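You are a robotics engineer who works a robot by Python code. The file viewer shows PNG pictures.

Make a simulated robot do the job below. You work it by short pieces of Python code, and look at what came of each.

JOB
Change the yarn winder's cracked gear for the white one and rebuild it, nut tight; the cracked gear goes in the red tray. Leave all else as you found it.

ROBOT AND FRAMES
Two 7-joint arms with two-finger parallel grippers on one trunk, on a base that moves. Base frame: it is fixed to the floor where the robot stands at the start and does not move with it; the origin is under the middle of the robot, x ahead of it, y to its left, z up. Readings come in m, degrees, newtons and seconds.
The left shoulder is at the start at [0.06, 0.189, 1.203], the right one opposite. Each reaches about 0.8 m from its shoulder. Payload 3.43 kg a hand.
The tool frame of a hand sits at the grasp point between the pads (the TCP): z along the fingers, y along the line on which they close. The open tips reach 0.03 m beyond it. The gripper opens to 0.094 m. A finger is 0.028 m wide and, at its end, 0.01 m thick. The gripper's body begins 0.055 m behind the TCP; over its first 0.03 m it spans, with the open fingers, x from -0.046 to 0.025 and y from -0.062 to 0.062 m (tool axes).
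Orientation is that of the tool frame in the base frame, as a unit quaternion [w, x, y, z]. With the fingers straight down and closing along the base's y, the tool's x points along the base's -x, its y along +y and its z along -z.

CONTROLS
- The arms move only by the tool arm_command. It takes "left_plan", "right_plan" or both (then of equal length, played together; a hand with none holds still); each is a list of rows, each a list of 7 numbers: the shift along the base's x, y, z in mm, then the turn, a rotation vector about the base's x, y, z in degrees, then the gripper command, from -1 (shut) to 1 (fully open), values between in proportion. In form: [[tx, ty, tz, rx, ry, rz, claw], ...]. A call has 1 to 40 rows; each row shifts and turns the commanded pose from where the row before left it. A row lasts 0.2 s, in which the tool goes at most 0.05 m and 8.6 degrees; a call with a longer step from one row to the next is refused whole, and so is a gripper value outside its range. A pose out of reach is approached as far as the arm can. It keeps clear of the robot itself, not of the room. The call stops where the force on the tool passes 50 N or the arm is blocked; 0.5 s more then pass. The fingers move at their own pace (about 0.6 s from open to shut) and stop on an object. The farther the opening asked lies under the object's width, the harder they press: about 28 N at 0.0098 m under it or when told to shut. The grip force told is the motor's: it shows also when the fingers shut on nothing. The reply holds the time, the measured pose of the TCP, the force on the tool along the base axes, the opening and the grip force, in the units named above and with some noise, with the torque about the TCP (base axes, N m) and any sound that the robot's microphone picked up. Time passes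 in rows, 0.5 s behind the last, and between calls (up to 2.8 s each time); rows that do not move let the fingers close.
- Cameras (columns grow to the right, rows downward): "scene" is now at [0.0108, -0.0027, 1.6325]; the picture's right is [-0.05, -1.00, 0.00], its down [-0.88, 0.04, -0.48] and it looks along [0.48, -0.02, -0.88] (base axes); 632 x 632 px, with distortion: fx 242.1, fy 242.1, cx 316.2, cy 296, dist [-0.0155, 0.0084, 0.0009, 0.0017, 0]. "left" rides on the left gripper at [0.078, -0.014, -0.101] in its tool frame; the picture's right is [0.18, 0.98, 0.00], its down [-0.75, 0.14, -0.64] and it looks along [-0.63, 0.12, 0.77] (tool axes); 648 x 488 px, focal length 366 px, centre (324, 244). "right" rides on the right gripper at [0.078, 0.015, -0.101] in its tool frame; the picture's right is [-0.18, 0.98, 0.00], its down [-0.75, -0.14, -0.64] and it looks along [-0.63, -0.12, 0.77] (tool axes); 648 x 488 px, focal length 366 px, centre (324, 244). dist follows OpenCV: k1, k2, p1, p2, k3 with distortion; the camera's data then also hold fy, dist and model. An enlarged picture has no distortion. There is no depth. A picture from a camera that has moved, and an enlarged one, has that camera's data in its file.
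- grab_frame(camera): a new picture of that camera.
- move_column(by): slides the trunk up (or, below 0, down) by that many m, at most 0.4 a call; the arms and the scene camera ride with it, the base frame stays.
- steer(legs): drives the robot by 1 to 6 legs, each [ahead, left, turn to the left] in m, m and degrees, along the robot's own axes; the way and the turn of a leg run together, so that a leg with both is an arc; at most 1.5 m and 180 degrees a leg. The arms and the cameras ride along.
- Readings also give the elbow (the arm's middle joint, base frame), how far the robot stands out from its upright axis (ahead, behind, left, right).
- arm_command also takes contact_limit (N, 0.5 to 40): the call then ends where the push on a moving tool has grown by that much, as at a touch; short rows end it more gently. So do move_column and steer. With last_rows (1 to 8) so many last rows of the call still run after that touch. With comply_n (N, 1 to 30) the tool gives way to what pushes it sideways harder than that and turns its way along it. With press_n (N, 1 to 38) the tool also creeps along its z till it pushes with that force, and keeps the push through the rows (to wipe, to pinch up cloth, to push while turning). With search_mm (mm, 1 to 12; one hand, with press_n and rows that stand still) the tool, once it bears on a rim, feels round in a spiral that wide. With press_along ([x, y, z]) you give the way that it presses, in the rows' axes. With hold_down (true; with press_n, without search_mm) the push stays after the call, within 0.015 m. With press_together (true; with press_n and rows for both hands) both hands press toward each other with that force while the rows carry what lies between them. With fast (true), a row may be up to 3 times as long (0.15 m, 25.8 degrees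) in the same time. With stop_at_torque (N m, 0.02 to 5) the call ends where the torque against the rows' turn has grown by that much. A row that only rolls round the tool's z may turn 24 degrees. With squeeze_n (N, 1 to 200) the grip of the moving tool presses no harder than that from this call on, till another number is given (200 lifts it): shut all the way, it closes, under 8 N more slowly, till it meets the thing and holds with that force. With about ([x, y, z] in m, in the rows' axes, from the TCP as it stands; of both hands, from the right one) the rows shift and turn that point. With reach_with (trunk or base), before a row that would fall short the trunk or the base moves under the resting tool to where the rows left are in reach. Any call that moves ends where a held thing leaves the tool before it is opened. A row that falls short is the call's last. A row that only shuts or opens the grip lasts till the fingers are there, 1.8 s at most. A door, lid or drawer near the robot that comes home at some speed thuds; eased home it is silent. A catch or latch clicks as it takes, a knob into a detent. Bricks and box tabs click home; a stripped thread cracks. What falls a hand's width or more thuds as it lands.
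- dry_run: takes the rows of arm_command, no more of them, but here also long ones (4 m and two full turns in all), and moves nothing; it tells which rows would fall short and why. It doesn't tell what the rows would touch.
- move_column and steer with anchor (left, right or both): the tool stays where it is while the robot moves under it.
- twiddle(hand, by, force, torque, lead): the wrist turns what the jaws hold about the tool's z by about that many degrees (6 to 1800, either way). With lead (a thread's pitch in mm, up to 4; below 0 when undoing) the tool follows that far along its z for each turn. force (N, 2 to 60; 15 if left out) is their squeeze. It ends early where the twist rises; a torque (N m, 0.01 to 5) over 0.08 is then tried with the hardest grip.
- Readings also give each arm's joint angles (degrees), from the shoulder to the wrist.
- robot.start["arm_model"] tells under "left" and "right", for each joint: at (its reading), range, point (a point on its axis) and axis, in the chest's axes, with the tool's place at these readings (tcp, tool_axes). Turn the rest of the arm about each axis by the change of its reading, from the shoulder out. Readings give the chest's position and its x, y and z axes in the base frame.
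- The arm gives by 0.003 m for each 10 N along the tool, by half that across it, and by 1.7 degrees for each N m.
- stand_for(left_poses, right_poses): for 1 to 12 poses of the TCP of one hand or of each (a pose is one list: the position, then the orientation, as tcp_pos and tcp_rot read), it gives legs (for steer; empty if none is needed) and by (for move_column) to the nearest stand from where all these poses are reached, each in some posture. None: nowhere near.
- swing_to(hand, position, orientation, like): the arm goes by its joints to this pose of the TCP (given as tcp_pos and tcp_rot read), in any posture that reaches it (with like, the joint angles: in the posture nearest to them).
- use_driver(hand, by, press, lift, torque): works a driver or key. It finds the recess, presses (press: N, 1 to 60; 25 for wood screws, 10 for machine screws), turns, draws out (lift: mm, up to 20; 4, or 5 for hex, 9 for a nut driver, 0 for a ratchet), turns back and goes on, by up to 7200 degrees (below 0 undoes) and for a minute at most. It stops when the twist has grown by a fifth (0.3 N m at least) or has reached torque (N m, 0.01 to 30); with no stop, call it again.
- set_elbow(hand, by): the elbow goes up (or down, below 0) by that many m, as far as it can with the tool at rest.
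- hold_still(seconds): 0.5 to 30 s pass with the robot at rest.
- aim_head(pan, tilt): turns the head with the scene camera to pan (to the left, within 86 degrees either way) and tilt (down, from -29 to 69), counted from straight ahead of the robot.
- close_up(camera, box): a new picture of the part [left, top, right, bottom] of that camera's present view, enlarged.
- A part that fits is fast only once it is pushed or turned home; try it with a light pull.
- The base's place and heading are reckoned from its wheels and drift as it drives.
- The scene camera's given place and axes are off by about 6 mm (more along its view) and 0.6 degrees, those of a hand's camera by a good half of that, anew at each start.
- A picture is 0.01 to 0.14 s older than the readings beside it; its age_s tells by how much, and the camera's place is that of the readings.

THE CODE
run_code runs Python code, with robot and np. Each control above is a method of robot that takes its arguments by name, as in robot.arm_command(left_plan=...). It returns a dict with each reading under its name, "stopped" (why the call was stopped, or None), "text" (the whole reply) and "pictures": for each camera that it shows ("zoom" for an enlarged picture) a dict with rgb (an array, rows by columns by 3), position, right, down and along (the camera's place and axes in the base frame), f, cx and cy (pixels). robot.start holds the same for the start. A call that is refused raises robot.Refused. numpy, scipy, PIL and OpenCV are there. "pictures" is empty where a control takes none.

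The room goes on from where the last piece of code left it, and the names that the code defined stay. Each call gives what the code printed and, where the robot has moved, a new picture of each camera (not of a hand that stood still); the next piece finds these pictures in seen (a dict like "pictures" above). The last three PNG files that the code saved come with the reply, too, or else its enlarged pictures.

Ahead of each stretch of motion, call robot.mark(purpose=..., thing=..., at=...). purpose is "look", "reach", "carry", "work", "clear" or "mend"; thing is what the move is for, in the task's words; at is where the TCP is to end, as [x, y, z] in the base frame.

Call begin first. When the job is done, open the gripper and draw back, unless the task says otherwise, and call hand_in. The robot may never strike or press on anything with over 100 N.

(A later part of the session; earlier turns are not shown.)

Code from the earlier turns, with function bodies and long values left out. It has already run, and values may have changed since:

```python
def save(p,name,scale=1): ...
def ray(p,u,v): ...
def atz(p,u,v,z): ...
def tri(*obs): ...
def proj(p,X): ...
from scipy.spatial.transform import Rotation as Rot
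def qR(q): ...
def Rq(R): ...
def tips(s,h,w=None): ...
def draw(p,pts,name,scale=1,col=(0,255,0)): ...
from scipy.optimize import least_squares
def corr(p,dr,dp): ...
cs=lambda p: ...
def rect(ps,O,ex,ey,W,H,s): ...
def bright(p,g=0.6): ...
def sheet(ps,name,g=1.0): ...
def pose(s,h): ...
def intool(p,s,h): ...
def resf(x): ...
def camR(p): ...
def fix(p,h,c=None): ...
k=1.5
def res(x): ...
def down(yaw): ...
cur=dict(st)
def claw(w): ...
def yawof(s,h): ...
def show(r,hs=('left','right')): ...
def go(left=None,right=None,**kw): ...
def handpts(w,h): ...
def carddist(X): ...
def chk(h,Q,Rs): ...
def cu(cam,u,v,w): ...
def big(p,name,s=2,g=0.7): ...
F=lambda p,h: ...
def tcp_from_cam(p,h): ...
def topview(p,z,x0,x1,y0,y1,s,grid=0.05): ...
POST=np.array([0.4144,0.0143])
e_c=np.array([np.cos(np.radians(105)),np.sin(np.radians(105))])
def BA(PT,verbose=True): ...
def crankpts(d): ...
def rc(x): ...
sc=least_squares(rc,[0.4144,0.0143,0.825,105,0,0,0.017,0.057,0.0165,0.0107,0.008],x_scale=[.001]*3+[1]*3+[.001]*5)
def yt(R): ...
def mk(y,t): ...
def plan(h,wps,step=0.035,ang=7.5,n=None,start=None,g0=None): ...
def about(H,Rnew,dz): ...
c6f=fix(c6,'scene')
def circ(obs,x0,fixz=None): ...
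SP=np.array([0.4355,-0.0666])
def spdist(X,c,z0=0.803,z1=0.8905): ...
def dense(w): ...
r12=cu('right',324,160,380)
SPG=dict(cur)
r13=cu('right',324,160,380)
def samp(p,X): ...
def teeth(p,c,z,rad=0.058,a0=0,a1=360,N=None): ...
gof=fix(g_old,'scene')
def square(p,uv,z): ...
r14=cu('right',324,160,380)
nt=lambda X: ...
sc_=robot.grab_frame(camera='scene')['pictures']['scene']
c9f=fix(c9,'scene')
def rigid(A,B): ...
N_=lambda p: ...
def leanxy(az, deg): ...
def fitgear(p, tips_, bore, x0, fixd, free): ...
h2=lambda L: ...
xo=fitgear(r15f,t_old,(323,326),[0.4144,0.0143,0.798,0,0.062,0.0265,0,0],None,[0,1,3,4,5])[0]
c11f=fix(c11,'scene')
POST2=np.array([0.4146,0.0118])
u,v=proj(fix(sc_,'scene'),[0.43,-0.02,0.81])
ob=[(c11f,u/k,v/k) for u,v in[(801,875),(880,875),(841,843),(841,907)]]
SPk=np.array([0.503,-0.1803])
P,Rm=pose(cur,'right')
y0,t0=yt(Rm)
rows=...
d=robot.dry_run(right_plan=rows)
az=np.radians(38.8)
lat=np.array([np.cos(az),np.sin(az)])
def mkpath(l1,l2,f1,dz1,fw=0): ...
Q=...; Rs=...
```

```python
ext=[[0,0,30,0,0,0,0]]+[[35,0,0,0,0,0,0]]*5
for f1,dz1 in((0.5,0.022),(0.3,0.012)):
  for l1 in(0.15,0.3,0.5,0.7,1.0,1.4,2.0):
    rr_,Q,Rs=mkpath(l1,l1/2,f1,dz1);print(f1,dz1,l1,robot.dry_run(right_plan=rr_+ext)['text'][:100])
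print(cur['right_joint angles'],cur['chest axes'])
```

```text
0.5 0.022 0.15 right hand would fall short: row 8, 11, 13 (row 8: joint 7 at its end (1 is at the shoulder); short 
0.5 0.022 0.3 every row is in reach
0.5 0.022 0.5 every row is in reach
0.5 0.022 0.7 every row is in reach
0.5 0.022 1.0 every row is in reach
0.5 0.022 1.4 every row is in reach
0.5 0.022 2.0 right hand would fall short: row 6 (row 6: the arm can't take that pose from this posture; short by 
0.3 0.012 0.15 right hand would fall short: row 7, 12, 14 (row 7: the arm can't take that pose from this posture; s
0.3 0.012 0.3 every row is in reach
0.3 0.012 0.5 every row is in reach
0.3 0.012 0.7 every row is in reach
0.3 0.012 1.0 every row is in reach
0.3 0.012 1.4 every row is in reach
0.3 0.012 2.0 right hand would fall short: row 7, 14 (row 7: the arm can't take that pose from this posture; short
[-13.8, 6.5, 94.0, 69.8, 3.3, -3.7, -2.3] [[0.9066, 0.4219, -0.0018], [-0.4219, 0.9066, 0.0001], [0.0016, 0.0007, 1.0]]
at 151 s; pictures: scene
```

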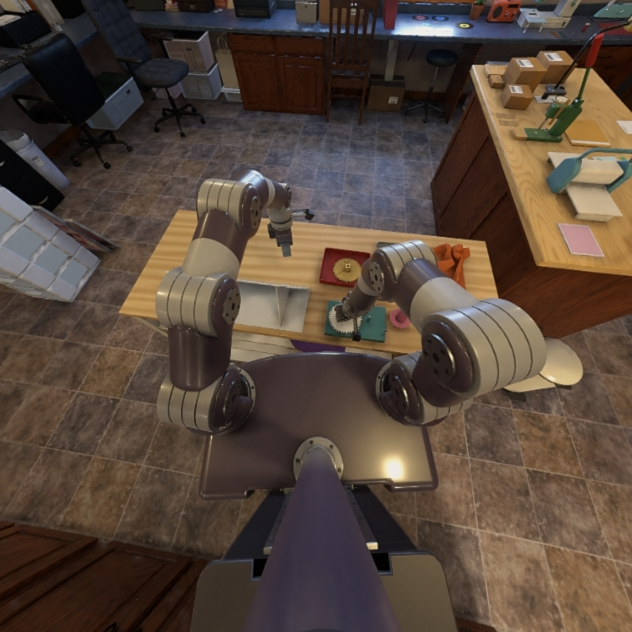

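```python
l1=0.75;f1=0.4;dz1=0.017
rows,Q,Rs=plan('right',[(P+[0.005*(1-f1),0.004*(1-f1),dz1],y0,claw(0.05),t0*f1+lat*l1),(P+[0.006,0.005,0.052],y0+4,claw(0.052),lat*l1/2),([0.455,-0.05,0.912],62,claw(0.06)),([SPk[0]-0.005,SPk[1]+0.012,0.914],100,claw(0.064)),([SPk[0],SPk[1],0.898],105,claw(0.062))],step=0.028,ang=6.5)
d=robot.dry_run(right_plan=rows+[[0,0,-26,0,0,0,0]]*3+ext)['text'];print(d);assert 'every row' in d
robot.mark(purpose='reach',thing='spindle',at=[float(SPk[0]),float(SPk[1]),0.8195])
r=go(right=rows)
r24=cu('right',324,160,380);big(r24,'a.png')
u,v=proj(fix(sc_,'scene'),[0.42,-0.01,0.81]);c14=cu('scene',u,v,54);big(c14,'b.png',1.5,0.9)
```

```text
every row is in reach
t 154.4 stopped: None
right [ 0.5034 -0.1801  0.8974] yaw 105.1 lean [ 0. -0.] F [0.1, 0.0, 0.1] M [0.0, 0.0, 0.02] w 0.0621 g 0.0 J [25.9, 12.2, 68.9, 78.4, 0.3, 20.3, -106.3]
{"right joints allow a turn about the tool's z of": [270.0, -60.0]}
at 154 s; pictures: scene, right, a.png, b.png
```

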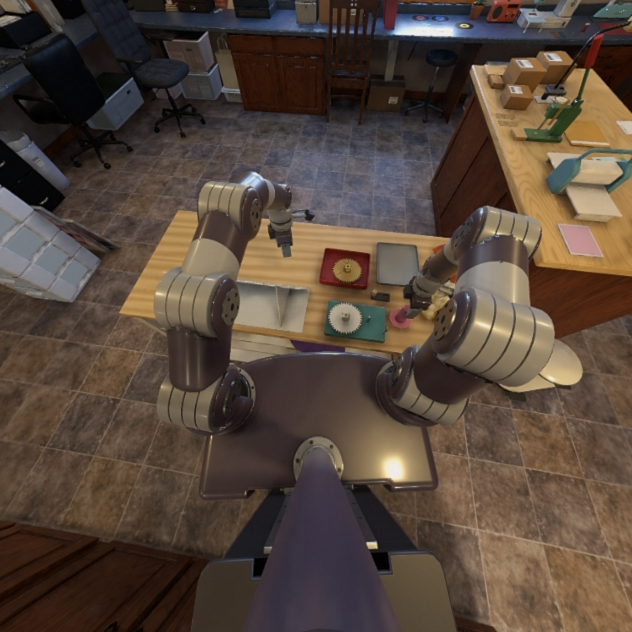

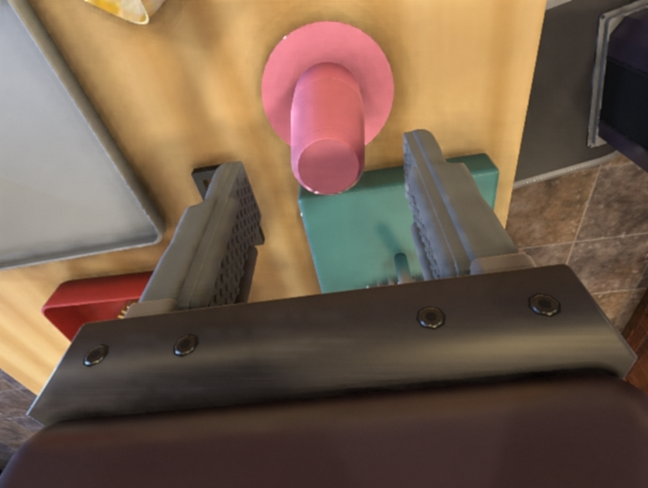

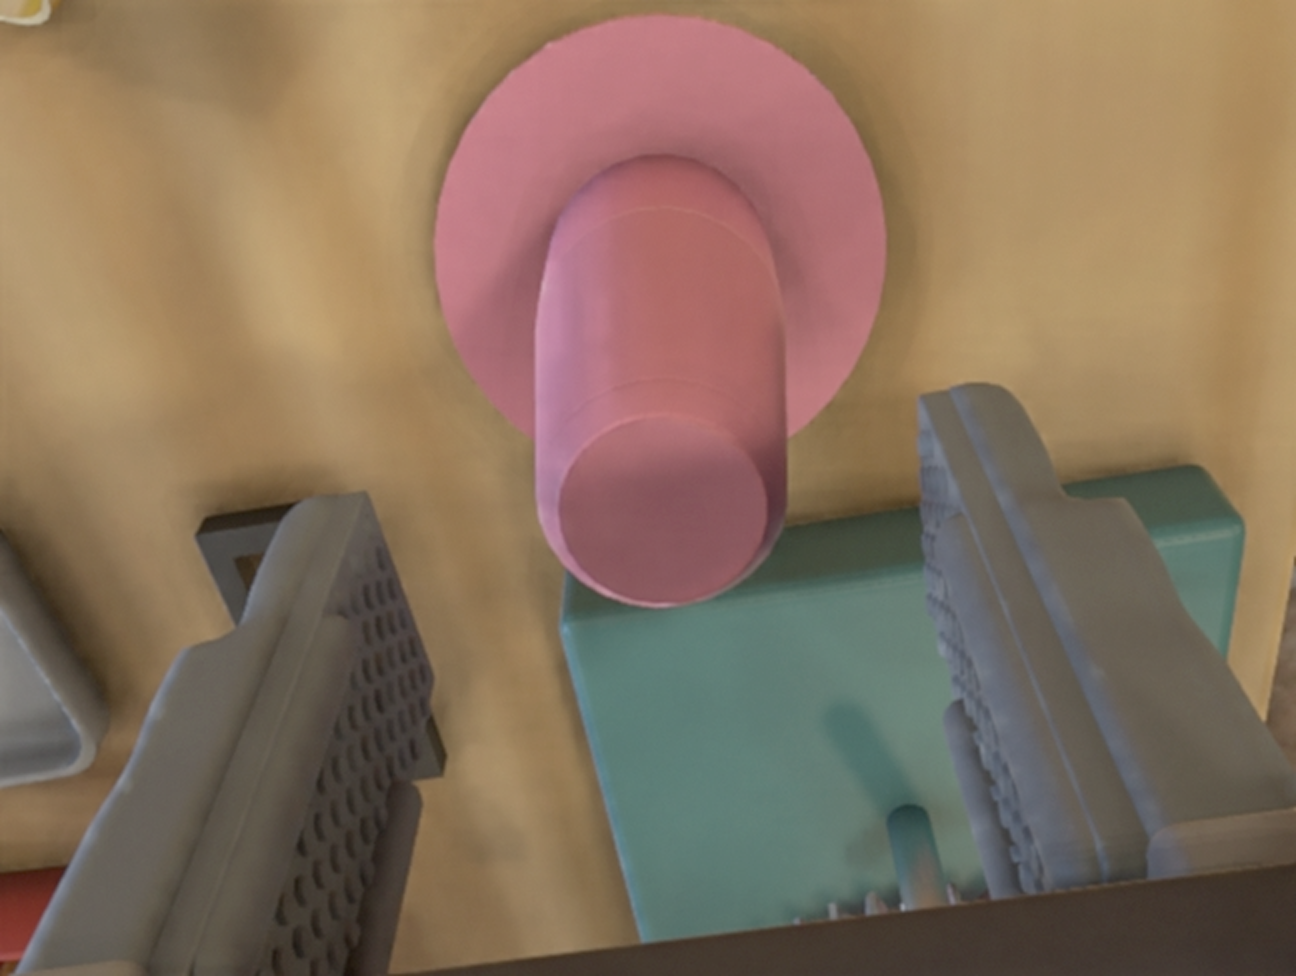

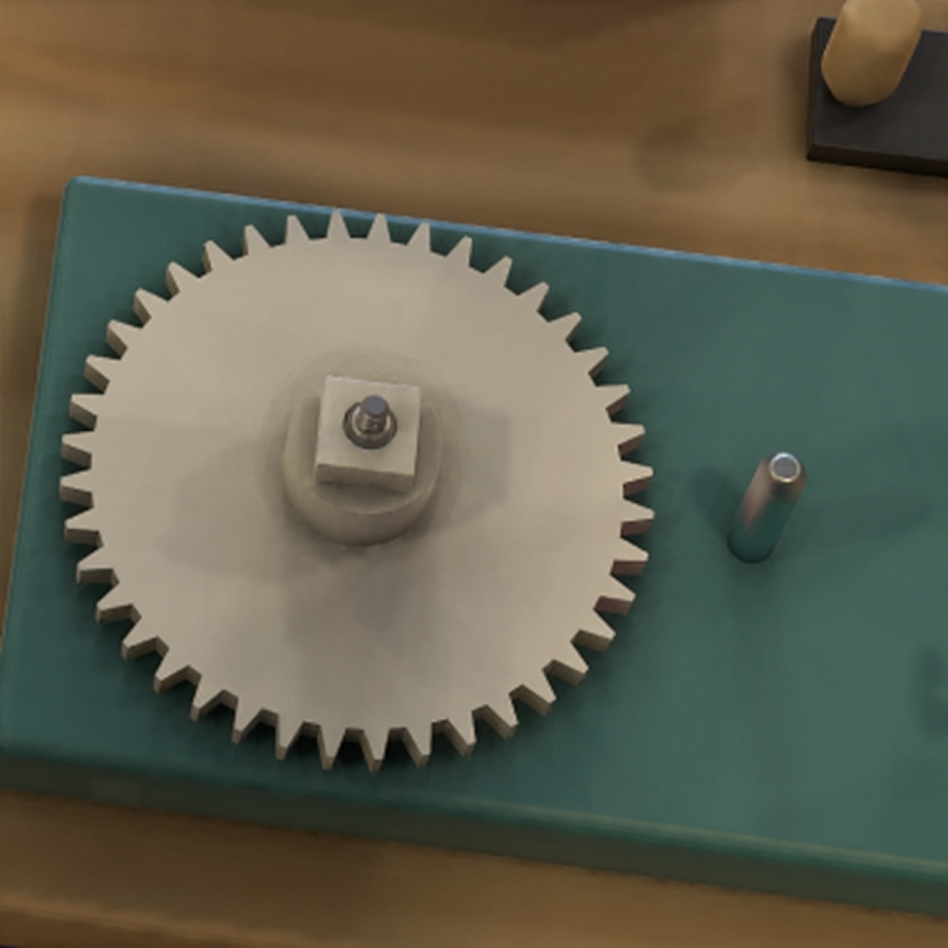

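```python
r24f=fix(r24,'right');c14f=fix(c14,'scene')
fl_,e=circ([(r24f,u/2,v/2) for u,v in[(435,245),(886,245),(662,17),(500,84),(820,82),(470,370),(850,370),(530,437),(792,434)]],[*SPk,0.7727,0.04],0.7727);print('flange',fl_,e)
tp_,e=circ([(r24f,u/2,v/2) for u,v in[(559,508),(767,508),(662,414),(662,604),(590,440),(736,440),(590,576),(738,574)]],[*SPk,0.8597,0.013],0.8597);print('top',tp_,e)
ts=[(u/k,v/k) for u,v in[(336,211),(381,214),(426,224),(469,238),(510,258),(546,285),(579,315),(606,350),(628,388),(643,428),(652,471),(654,513),(61,481),(63,439),(72,397),(88,358),(111,323),(138,291),(171,264),(208,242),(249,226),(292,215)]]
print('white by scene',fitgear(c14f,ts,None,[*POST2,0.797,0,xo[4],xo[5],0,0],None,[0,1,3]))
to=[(323,99),(360,101),(396,109),(430,122),(461,140),(490,163),(514,189),(534,218),(548,249),(557,281),(71,308),(76,275),(87,242),(104,211),(126,183),(152,159),(182,138),(215,121),(250,108),(286,101)]
print('old by scene',fitgear(gof,to,None,[*POST,0.797,0,xo[4],xo[5],0,0],None,[0,1,3]))
print('post2 by scene',atz(c14f,786/k,467/k,0.8317),'stud',atz(c14f,375/k,406/k,0.8346))
SPk=(fl_[:2]+tp_[:2])/2
rows,Q,Rs=plan('right',[([SPk[0],SPk[1],0.86],105.1,claw(0.058)),([SPk[0],SPk[1],0.8195],105.1,claw(0.05))],step=0.022)
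r=go(right=rows)
r25=cu('right',324,160,380);sheet([r14,r25],'a.png',0.7)
```

```text
flange [ 0.502  -0.18    0.7727  0.0395] [ 0.1  0.1 -0.2  0.2  0.1 -0.2 -0.1  0.1  0.   0. ]
top [ 0.5023 -0.1803  0.8597  0.0129] [-0.1 -0.1  0.   0.2  0.1  0.  -0.1 -0.   0. ]
white by scene (array([ 0.4149,  0.012 ,  0.797 , -3.5564,  0.0619,  0.0262,  0.    ,
        0.    ]), 0.45)
old by scene (array([ 0.4145,  0.014 ,  0.797 , -3.445 ,  0.0619,  0.0262,  0.    ,
        0.    ]), 0.63)
post2 by scene [ 0.43431054 -0.06893001  0.8317    ] stud [0.41413103 0.01181419 0.8346    ]
t 156.1 stopped: None
right [ 0.5029 -0.1805  0.8199] yaw 105.1 lean [-0.07 -0.09] F [0.2, 0.8, 0.2] M [-0.01, 0.0, -0.01] w 0.051 g 0.2 J [25.8, 27.0, 72.1, 67.0, -0.2, 13.8, -105.7]
{"right joints allow a turn about the tool's z of": [270.0, -60.0]}
at 156 s; pictures: scene, right, a.png
```

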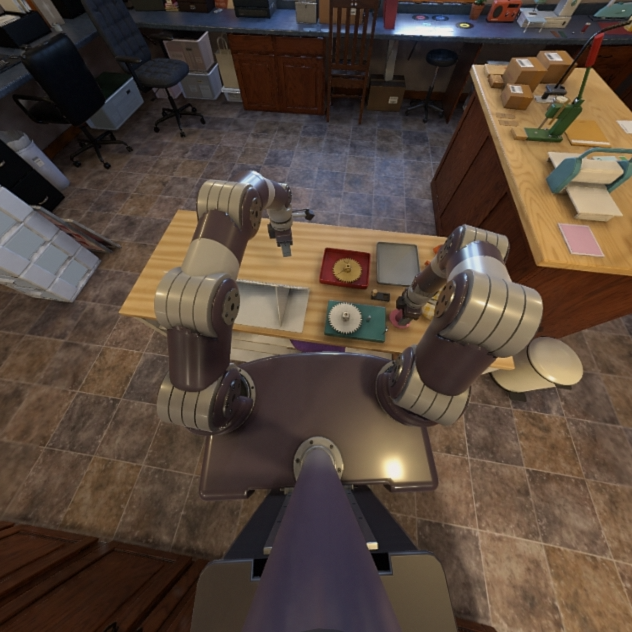

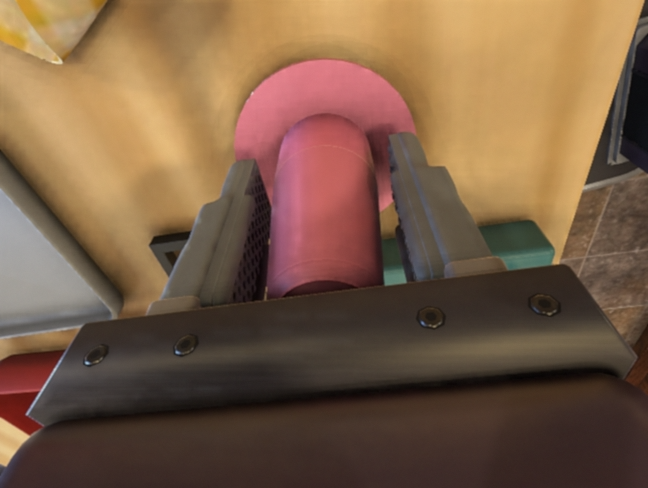

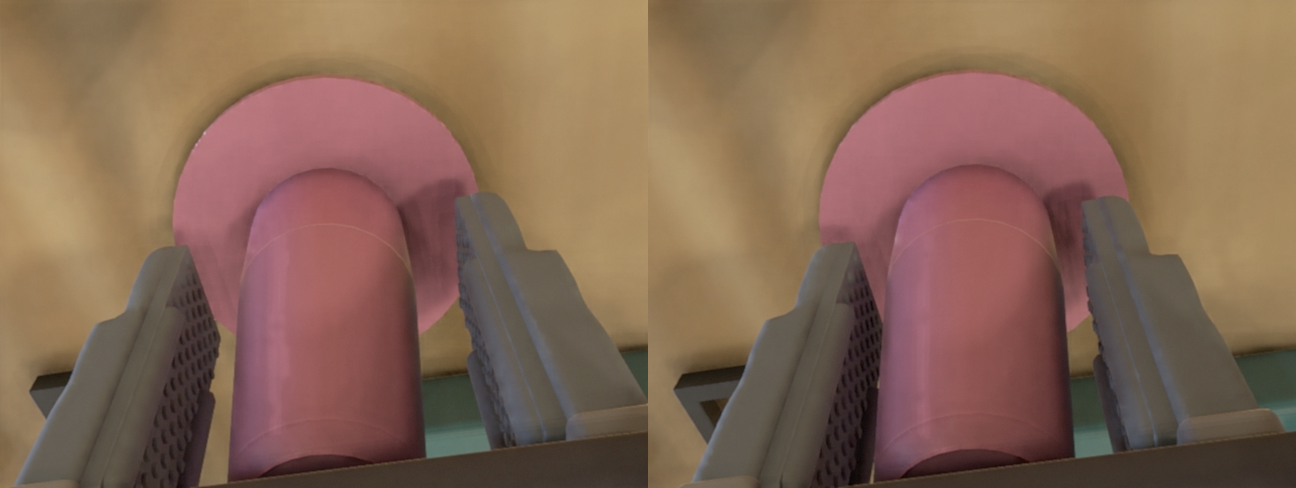

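```python
r=go(right=[[-0.4,0,-0.4,0,0,0,claw(0.044)],[0,0,0,0,0,0,-1],[0,0,0,0,0,0,-1]])
assert 0.036<r['right_gripper_width']<0.041
SPG2=dict(cur);P2n=np.array([0.4347,-0.0686])
P,Rm=pose(cur,'right')
rows,Q,Rs=plan('right',[(P+[0,0,0.03],105.1,-1),([0.499,-0.15,0.89],105.1,-1),([0.478,-0.09,0.908],105.1,-1),([P2n[0]+0.008,P2n[1]-0.001,0.907],105.1,-1),([P2n[0],P2n[1],0.90],105.1,-1)],step=0.025)
d=robot.dry_run(right_plan=rows+[[0,0,-5,0,0,0,-1]]*11)['text'];print(len(rows),d);assert 'every row' in d
print(np.round(np.linalg.norm(Q[:,:2]-[0.420,-0.129],axis=1),3))
robot.mark(purpose='carry',thing='spindle',at=[float(P2n[0]),float(P2n[1]),0.85])
r=go(right=rows);print(r['chest position'])
r26=cu('right',324,160,380);sheet([r13,r26],'a.png',0.7)
u,v=proj(fix(sc_,'scene'),[0.43,-0.05,0.82]);c15=cu('scene',u,v,54);big(c15,'b.png',1.5,0.8)
```

```text
t 157.2 stopped: None
right [ 0.5025 -0.1808  0.8197] yaw 105.1 lean [ 0. -0.] F [0.0, 0.0, 0.0] M [-0.03, 0.03, -0.02] w 0.0392 g 27.4 J [25.9, 26.9, 72.2, 67.1, 0.5, 13.6, -106.5]
{'left_mean force': [-0.46, -0.08, -0.71], 'right_mean force': [-0.23, 0.27, 0.09], "right joints allow a turn about the tool's z of": [270.0, -60.0]}
11 every row is in reach
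[0.097 0.097 0.097 0.095 0.087 0.079 0.073 0.07  0.069 0.065 0.063 0.062]
t 159.9 stopped: None
right [ 0.4355 -0.0692  0.8996] yaw 105.1 lean [ 0.25 -0.05] F [0.5, -0.4, -0.8] M [0.02, -0.02, -0.02] w 0.0392 g 27.3 J [2.0, 3.5, 73.3, 88.2, -0.8, 14.6, -81.3]
{"right joints allow a turn about the tool's z of": [250.0, -90.0]}
[0.0459, -0.0297, 1.1975]
at 160 s; pictures: scene, right, a.png, b.png
```

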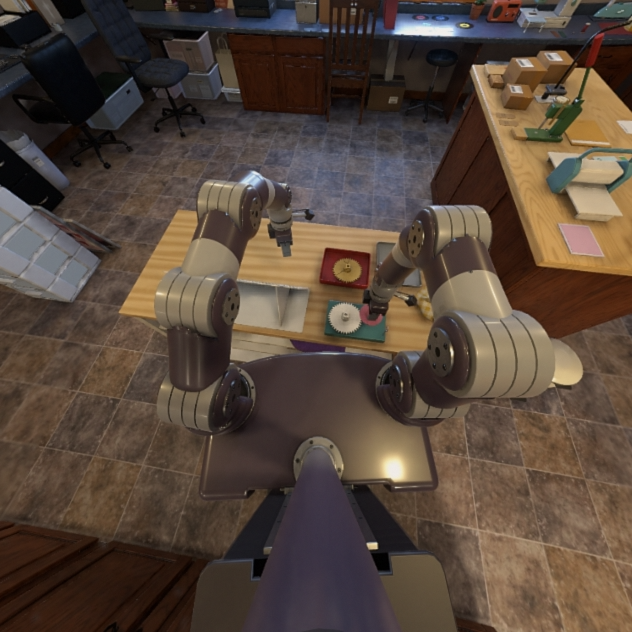

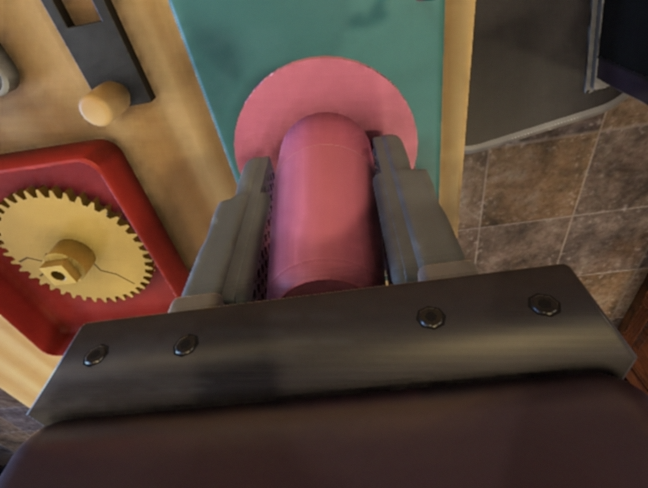

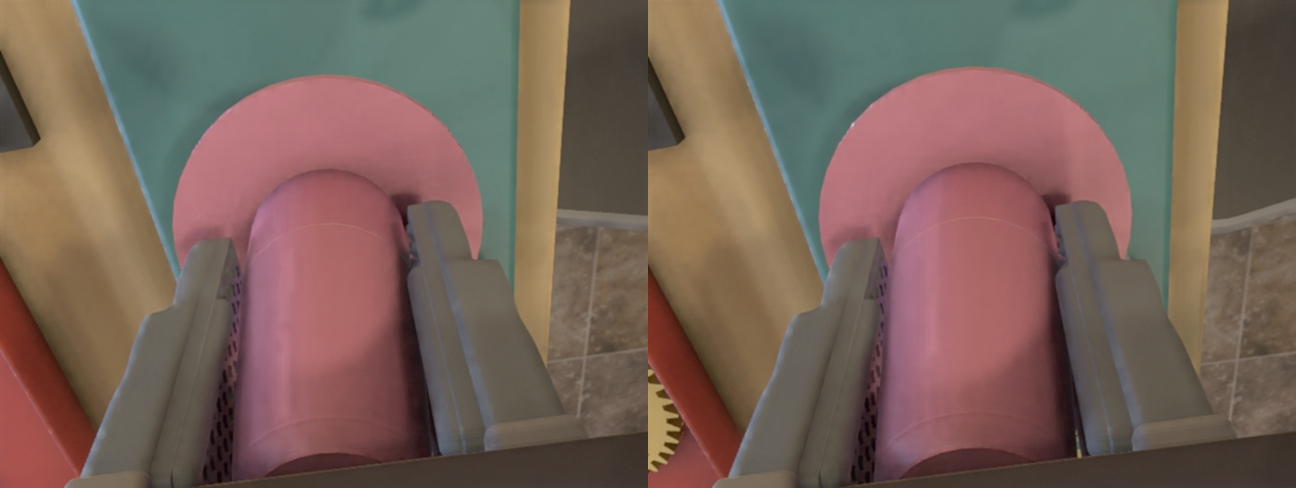

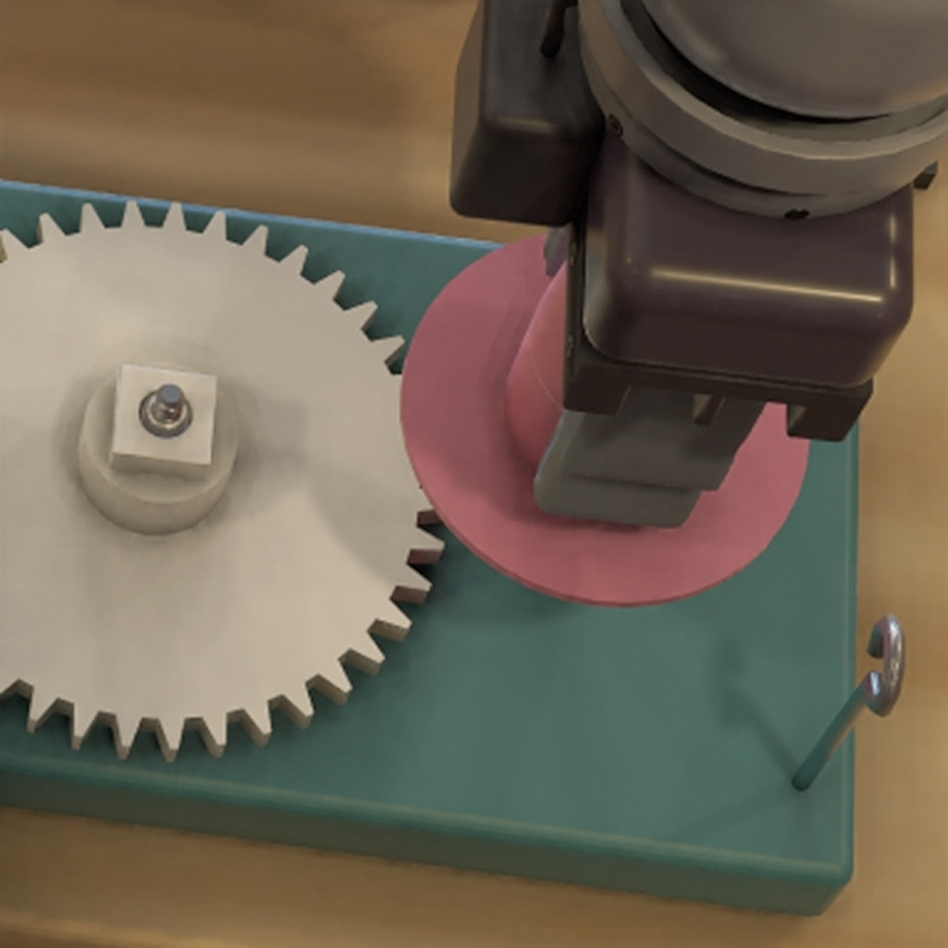

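```python
r26f=fix(r26,'right');c15f=fix(c15,'scene')
def edgefit(p,c0,z,rad,a0,a1,fitz=False):
    # find the pink/non-pink border along radial lines
    pts=[]
    for a in np.radians(np.arange(a0,a1,4)):
        rr=np.arange(rad-0.006,rad+0.006,0.00005);X=np.c_[c0[0]+rr*np.cos(a),c0[1]+rr*np.sin(a),np.full(len(rr),z)]
        I=samp(p,X);s_=I[:,0]-I[:,1]
        if not np.isfinite(s_).all(): continue
        hi=s_[:30].mean();lo=s_[-30:].mean()
        if hi-lo<25: continue
        i=np.argmax(s_<(hi+lo)/2);pts.append(X[i,:2])
    pts=np.array(pts);s=least_squares(lambda c:np.linalg.norm(pts-c[:2],axis=1)-c[2],[*c0,rad],x_scale=0.001,loss='soft_l1',f_scale=0.0003)
    return s.x.round(4),len(pts),round(float(np.std(s.fun)),5)
zf=cur['right_tcp_pos'][2]-(0.8197-0.7727)
print('hand now',edgefit(r26f,P2n,zf,0.04,-175,25),cur['right_tcp_pos'])
print('hand at first grip',edgefit(fix(r12,'right'),SP,0.8033,0.04,-175,25),SPG['right_tcp_pos'])
print('hand first lift',edgefit(fix(r13,'right'),SP,0.8033+0.057,0.04,-175,25))
print('scene now',edgefit(c15f,P2n,zf-0.001,0.04,30,275))
print('scene on post',edgefit(c6f,SP,0.8023,0.04,30,275), 'post2 by scene then',atz(c9f,681/k,436/k,0.8317))
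print('stud by scene',atz(c15f,171/k,395/k,0.8346))
```

```text
hand now (array([ 0.436 , -0.068 ,  0.0401]), 46, 0.0007) [0.4355, -0.0692, 0.8996]
hand at first grip (array([ 0.4366, -0.0668,  0.0397]), 49, 0.00076) [0.4354, -0.0661, 0.8498]
hand first lift (array([ 0.4356, -0.0668,  0.0393]), 45, 0.00014)
scene now (array([ 0.4343, -0.0691,  0.04  ]), 60, 0.00025)
scene on post (array([ 0.4353, -0.0665,  0.0399]), 62, 0.00026) post2 by scene then [ 0.43370769 -0.06626209  0.8317    ]
stud by scene [0.41397615 0.01158785 0.8346    ]
at 160 s; pictures: none, as the robot has not moved
```

```python
robot.mark(purpose='work',thing='spindle',at=[0.4355,-0.0684,0.85])
r=go(right=[[0,0.8,-4,0,0,0,-1]]+[[0,0,-3,0,0,0,-1]]*5+[[0,0,-4.5,0,0,0,-1]]*4+[[0,0,-2,0,0,0,-1]]*5+[[0,0,-1.5,0,0,0,-1]]*5,contact_limit=7)
print(r['chest position'])
r27=cu('right',324,160,380);sheet([r12,r27],'a.png',0.7)
c16=cu('scene',u,v,54);big(c16,'b.png',1.5,0.8)
```

```text
t 164.3 stopped: stopped in row 20 (right hand): the force on the tool changed by as much as was asked; the commanded pose now lies on the row's line, as far along as the tool got
right [ 0.4356 -0.069   0.8501] yaw 105.1 lean [ 0.25 -0.05] F [1.7, -1.7, 0.1] M [-0.05, 0.01, 0.04] w 0.0392 g 28.1 J [1.9, 13.2, 77.5, 79.1, -1.7, 9.9, -80.4]
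{"right joints allow a turn about the tool's z of": [250.0, -250.0], 'stopped in row 20 (right hand)': "the force on the tool changed by as much as was asked; the commanded pose now lies on the row's line, as far along as the tool got"}
[0.0461, -0.03, 1.1972]
at 164 s; pictures: scene, right, a.png, b.png
```

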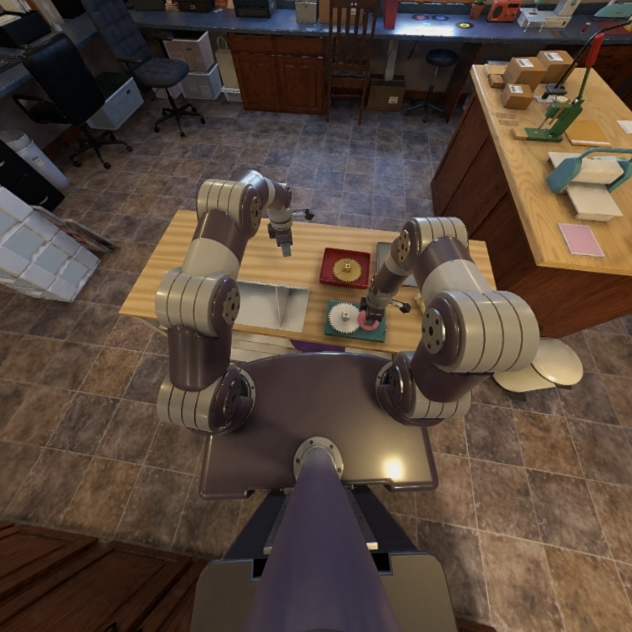

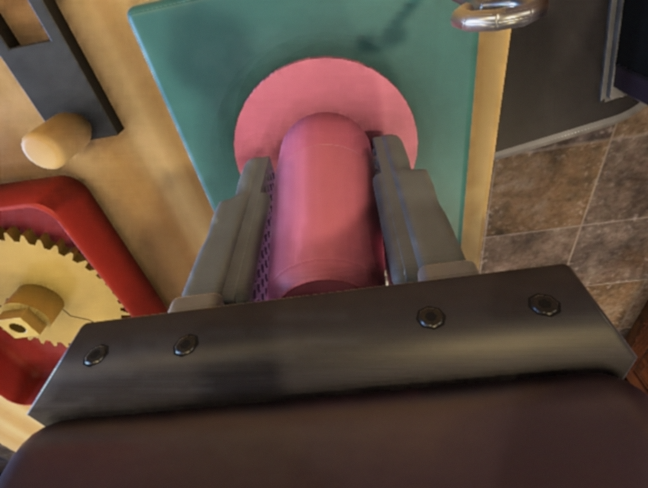

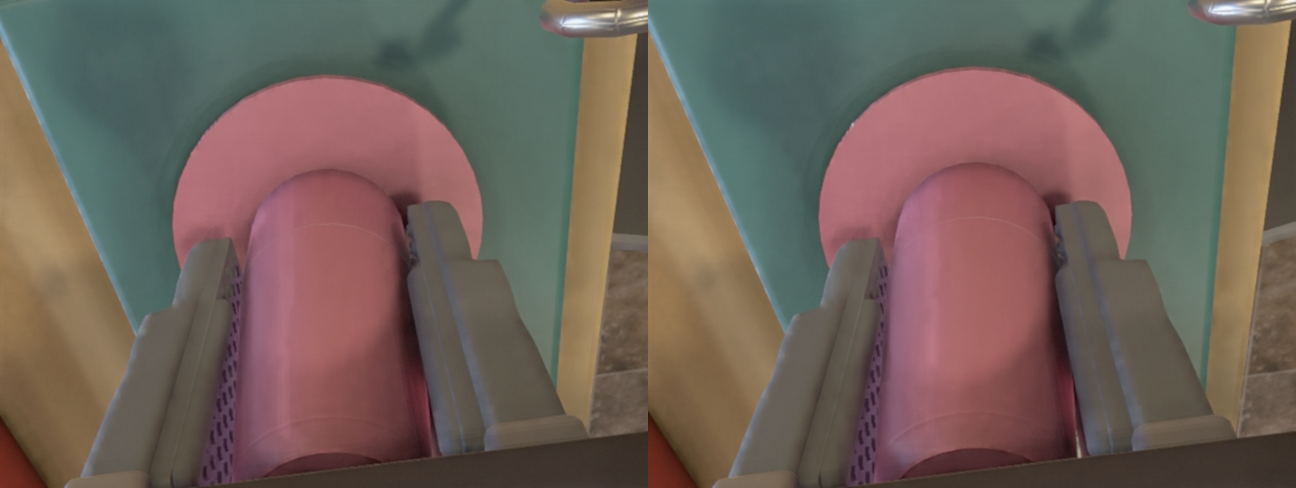

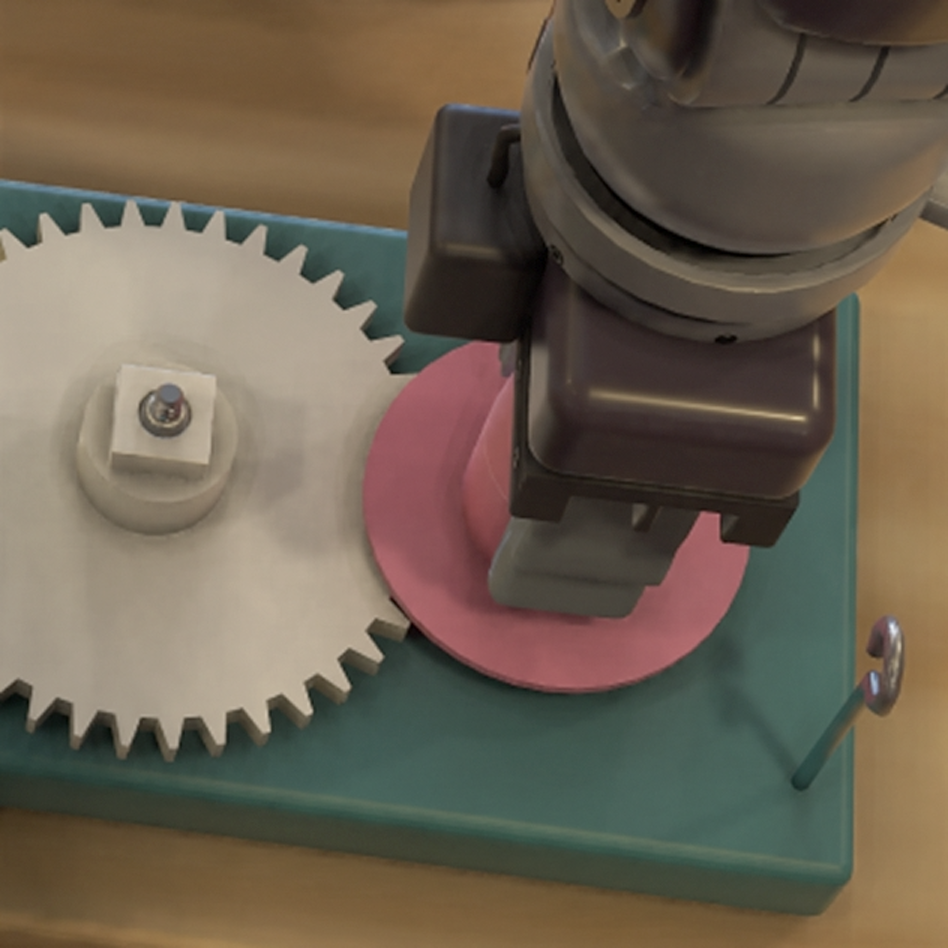

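```python
cr=np.array([atz(c11f,u_/k,v_/k,0.7673) for u_,v_ in[(675,732),(672,801),(497,781),(497,713)]])[:,:2]
dirc=(cr[2]+cr[3]-cr[0]-cr[1]);dirc/=np.linalg.norm(dirc);hc=(cr[0]+cr[1])/2+0.0165*dirc
print(hc,np.degrees(np.arctan2(dirc[1],dirc[0])),hc+0.0225*dirc,N_([0.5701,-0.0808]))
CK=np.array([0.5703,-0.0828])
robot.mark(purpose='clear',thing='spindle',at=[0.436,-0.069,0.94])
r=go(right=[[0,0,0,0,0,0,claw(0.06)]])
P,Rm=pose(cur,'right')
rows,Q,Rs=plan('right',[([P[0],P[1],0.905],105,claw(0.062)),([P[0]+0.006,P[1],0.938],105,claw(0.062)),([0.50,-0.076,0.945],104.7,claw(0.058)),([0.558,-0.082,0.90],104.5,claw(0.05)),([CK[0],CK[1],0.84],104.5,claw(0.048)),([CK[0],CK[1],0.797],104.5,claw(0.046))],step=0.028)
print(len(rows),[round(float(spdist(q[:3]+R.apply(dense((q[4]+1)*0.047)),P[:2])),3) for q,R in zip(Q,Rs)])
d=robot.dry_run(right_plan=rows)['text'];print(d);assert 'every row' in d
robot.mark(purpose='reach',thing='crank',at=[float(CK[0]),float(CK[1]),0.791])
r=go(right=rows)
r28=cu('right',324,160,260);big(r28,'a.png')
```

```text
[ 0.57431243 -0.10562744] 105.12519322041855 [ 0.56844153 -0.08390689] [ 0.57081871 -0.08351023]
t 164.9 stopped: None
right [ 0.4333 -0.0671  0.8498] yaw 105.1 lean [ 0.25 -0.05] F [0.5, 0.0, -0.9] M [-0.01, 0.02, 0.01] w 0.0604 g 0.1 J [1.8, 13.1, 77.6, 79.3, -1.6, 9.8, -80.4]
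{'left_mean force': [0.39, -0.22, -0.81], 'right_mean force': [0.93, -0.82, -0.05], "right joints allow a turn about the tool's z of": [250.0, -250.0]}
15 [0.01, 0.01, 0.012, 0.014, 0.018, 0.021, 0.023, 0.028, 0.042, 0.06, 0.072, 0.077, 0.081, 0.081, 0.082, 0.082]
every row is in reach
t 168.6 stopped: None
right [ 0.5709 -0.0826  0.7967] yaw 104.3 lean [-0.32 -0.04] F [0.2, -0.6, -0.6] M [0.03, 0.01, -0.01] w 0.0458 g 0.0 J [11.7, 46.6, 56.9, 52.7, 0.2, 24.0, -91.2]
{"right joints allow a turn about the tool's z of": [260.0, -80.0]}
at 169 s; pictures: scene, right, a.png
```

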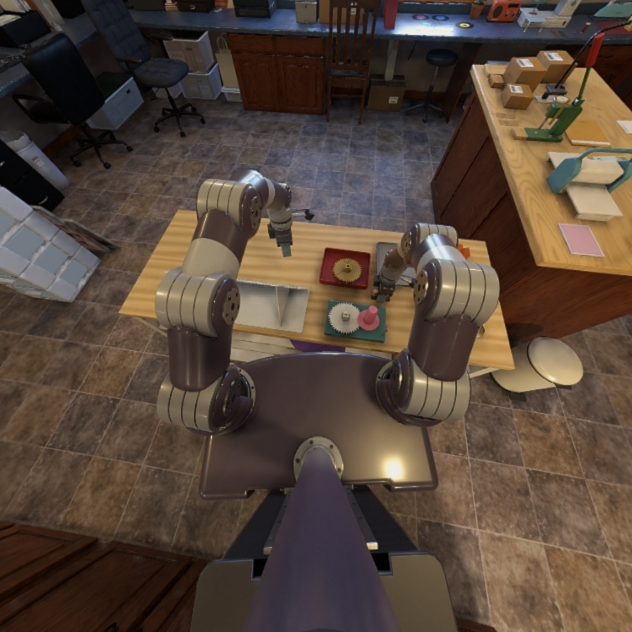

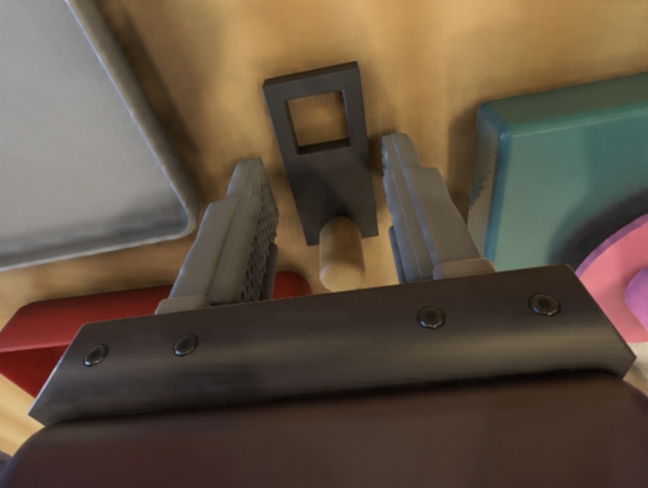

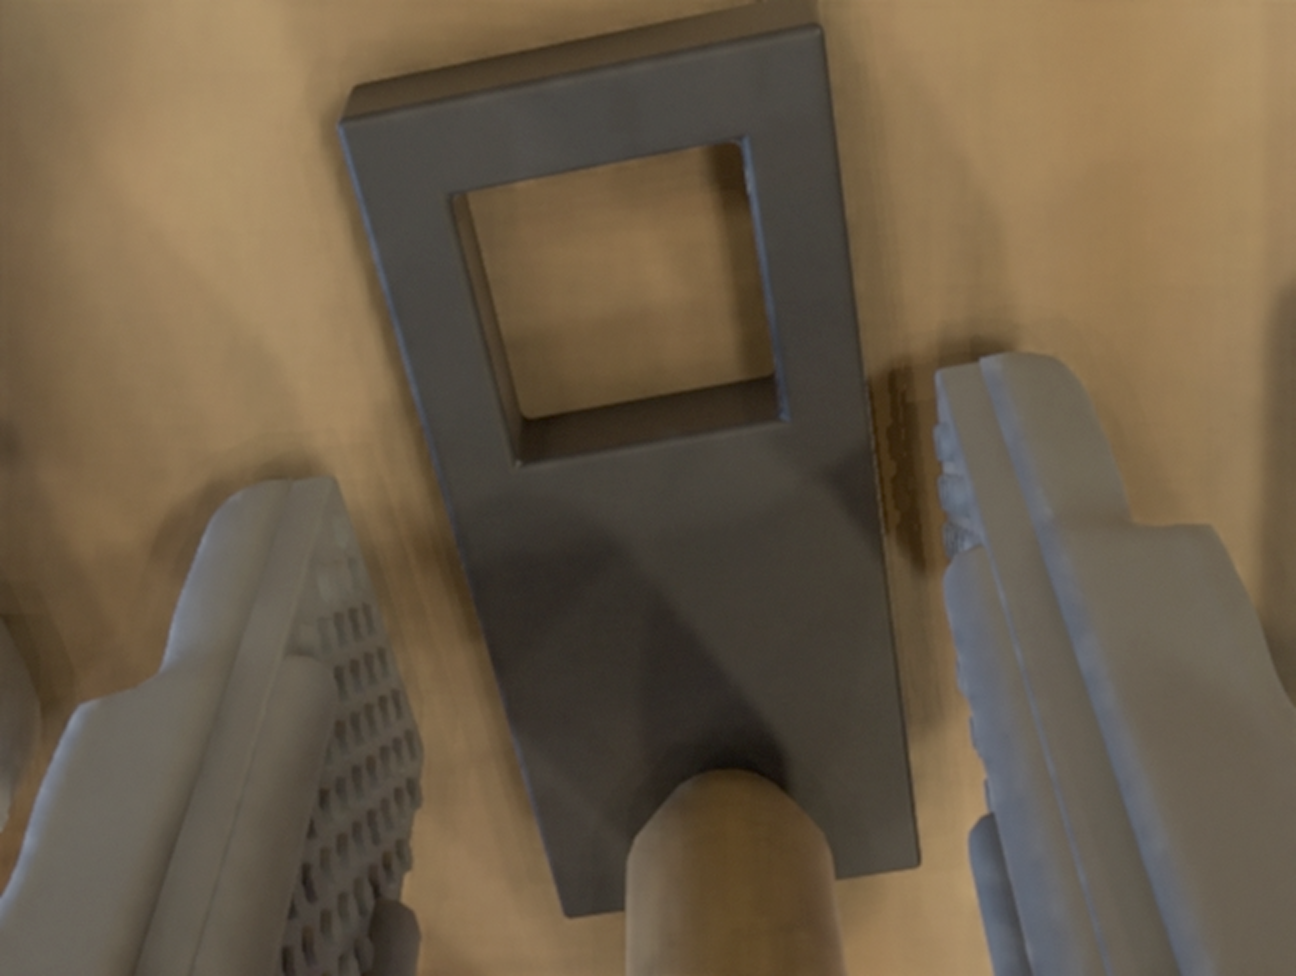

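```python
def fitcrank(p,uv,x0,free=range(6)):
    C=crankpts(sc.x[6:]);x0=np.array(x0,float);idx=list(free)
    def full(y): x=x0.copy();x[idx]=y;return x
    def f(y):
        x=full(y);R=Rot.from_euler('ZYX',x[3:6],degrees=True)
        return np.concatenate([proj(p,x[:3]+R.apply(C[n]))-np.array(w)/2 for n,w in uv.items()])
    s=least_squares(f,x0[idx],x_scale=np.array([.001]*3+[1]*3)[idx]);return full(s.x).round(4),round(float(np.std(s.fun)),2)
uv28=dict(br=(339,125),bl=(823,25),fl=(921,866),fr=(566,917),hbr=(449,193),hbl=(749,135),hfl=(791,420),hfr=(515,466))
xc,e=fitcrank(fix(r28,'right'),uv28,[0.575,-0.105,0.7673,105,0,0],[0,1,2,3]);print(xc,e)
ec=np.array([np.cos(np.radians(xc[3])),np.sin(np.radians(xc[3]))])
P,Rm=pose(cur,'right');T=np.r_[xc[:2]+0.0225*ec,0.7915];dP=(T-P)*1000;print(dP,xc[3]-yawof(cur,'right'))
assert np.abs(dP).max()<7
r=go(right=[[dP[0]*0.7,dP[1]*0.7,dP[2]*0.6,0,0,float(xc[3]-yawof(cur,'right')),claw(0.043)],[dP[0]*0.3,dP[1]*0.3,dP[2]*0.4,0,0,0,claw(0.040)],[0,0,0,0,0,0,claw(0.039)],[0,0,0,0,0,0,-1],[0,0,0,0,0,0,-1]])
assert 0.031<r['right_gripper_width']<0.035
CRG=dict(cur);P,Rm=pose(cur,'right');yc=yawof(cur,'right')
POST3=np.array([0.4148,0.0122]);Hc=np.r_[POST3+0.0225*e_c,0.8346+0.032+0.006]
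rows,Q,Rs=plan('right',[(P+[0,0,0.03],yc,-1),([0.555,-0.055,0.85],yc,-1),([0.49,0.018,0.879],104.8,-1),([Hc[0]+0.012,Hc[1],0.878],104.8,-1),(Hc,104.8,-1)],step=0.028)
d=robot.dry_run(right_plan=rows+[[0,0,-5,0,0,0,-1]]*5)['text'];print(len(rows),d);assert 'every row' in d
cp=np.array([[x,y,0.027] for x in(0.04,0.02,-0.034) for y in(-0.0165,0.0165)])
print([round(float(spdist(q[:3]+R.apply(np.r_[dense(0.033),dense(0.05),cp]),P2n)),3) for q,R in zip(Q,Rs)])
robot.mark(purpose='carry',thing='crank',at=[float(Hc[0]),float(Hc[1]),0.849])
r=go(right=rows)
r29=cu('right',324,140,260);big(r29,'a.png')
c17=cu('scene',u-10,v,54);big(c17,'b.png',1.5,0.8)
```

```text
[  0.5752  -0.1048   0.7689 104.5244   0.       0.    ] 0.79
[-1.34282623 -0.41907917 -5.2       ] 0.23430095070828827
t 170.2 stopped: None
right [ 0.5694 -0.0834  0.7908] yaw 104.9 lean [0.05 0.25] F [-0.2, 0.1, -0.5] M [0.03, 0.01, 0.03] w 0.0332 g 27.7 J [11.7, 47.2, 57.1, 52.4, 0.5, 23.0, -92.1]
{'left_mean force': [0.26, 0.06, -0.47], 'right_mean force': [-0.18, 0.13, 0.1], "right joints allow a turn about the tool's z of": [260.0, -80.0]}
12 every row is in reach
[0.078, 0.078, 0.078, 0.072, 0.064, 0.056, 0.05, 0.049, 0.045, 0.039, 0.041, 0.046, 0.048]
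t 173.0 stopped: None
right [0.4093 0.0329 0.8733] yaw 105.0 lean [-0.1 -0.5] F [-0.3, 0.1, -0.6] M [0.0, 0.01, 0.0] w 0.0332 g 28.0 J [-17.5, 14.7, 69.8, 78.9, -0.9, 16.9, -61.6]
{"right joints allow a turn about the tool's z of": [230.0, -110.0]}
at 173 s; pictures: scene, right, a.png, b.png
```

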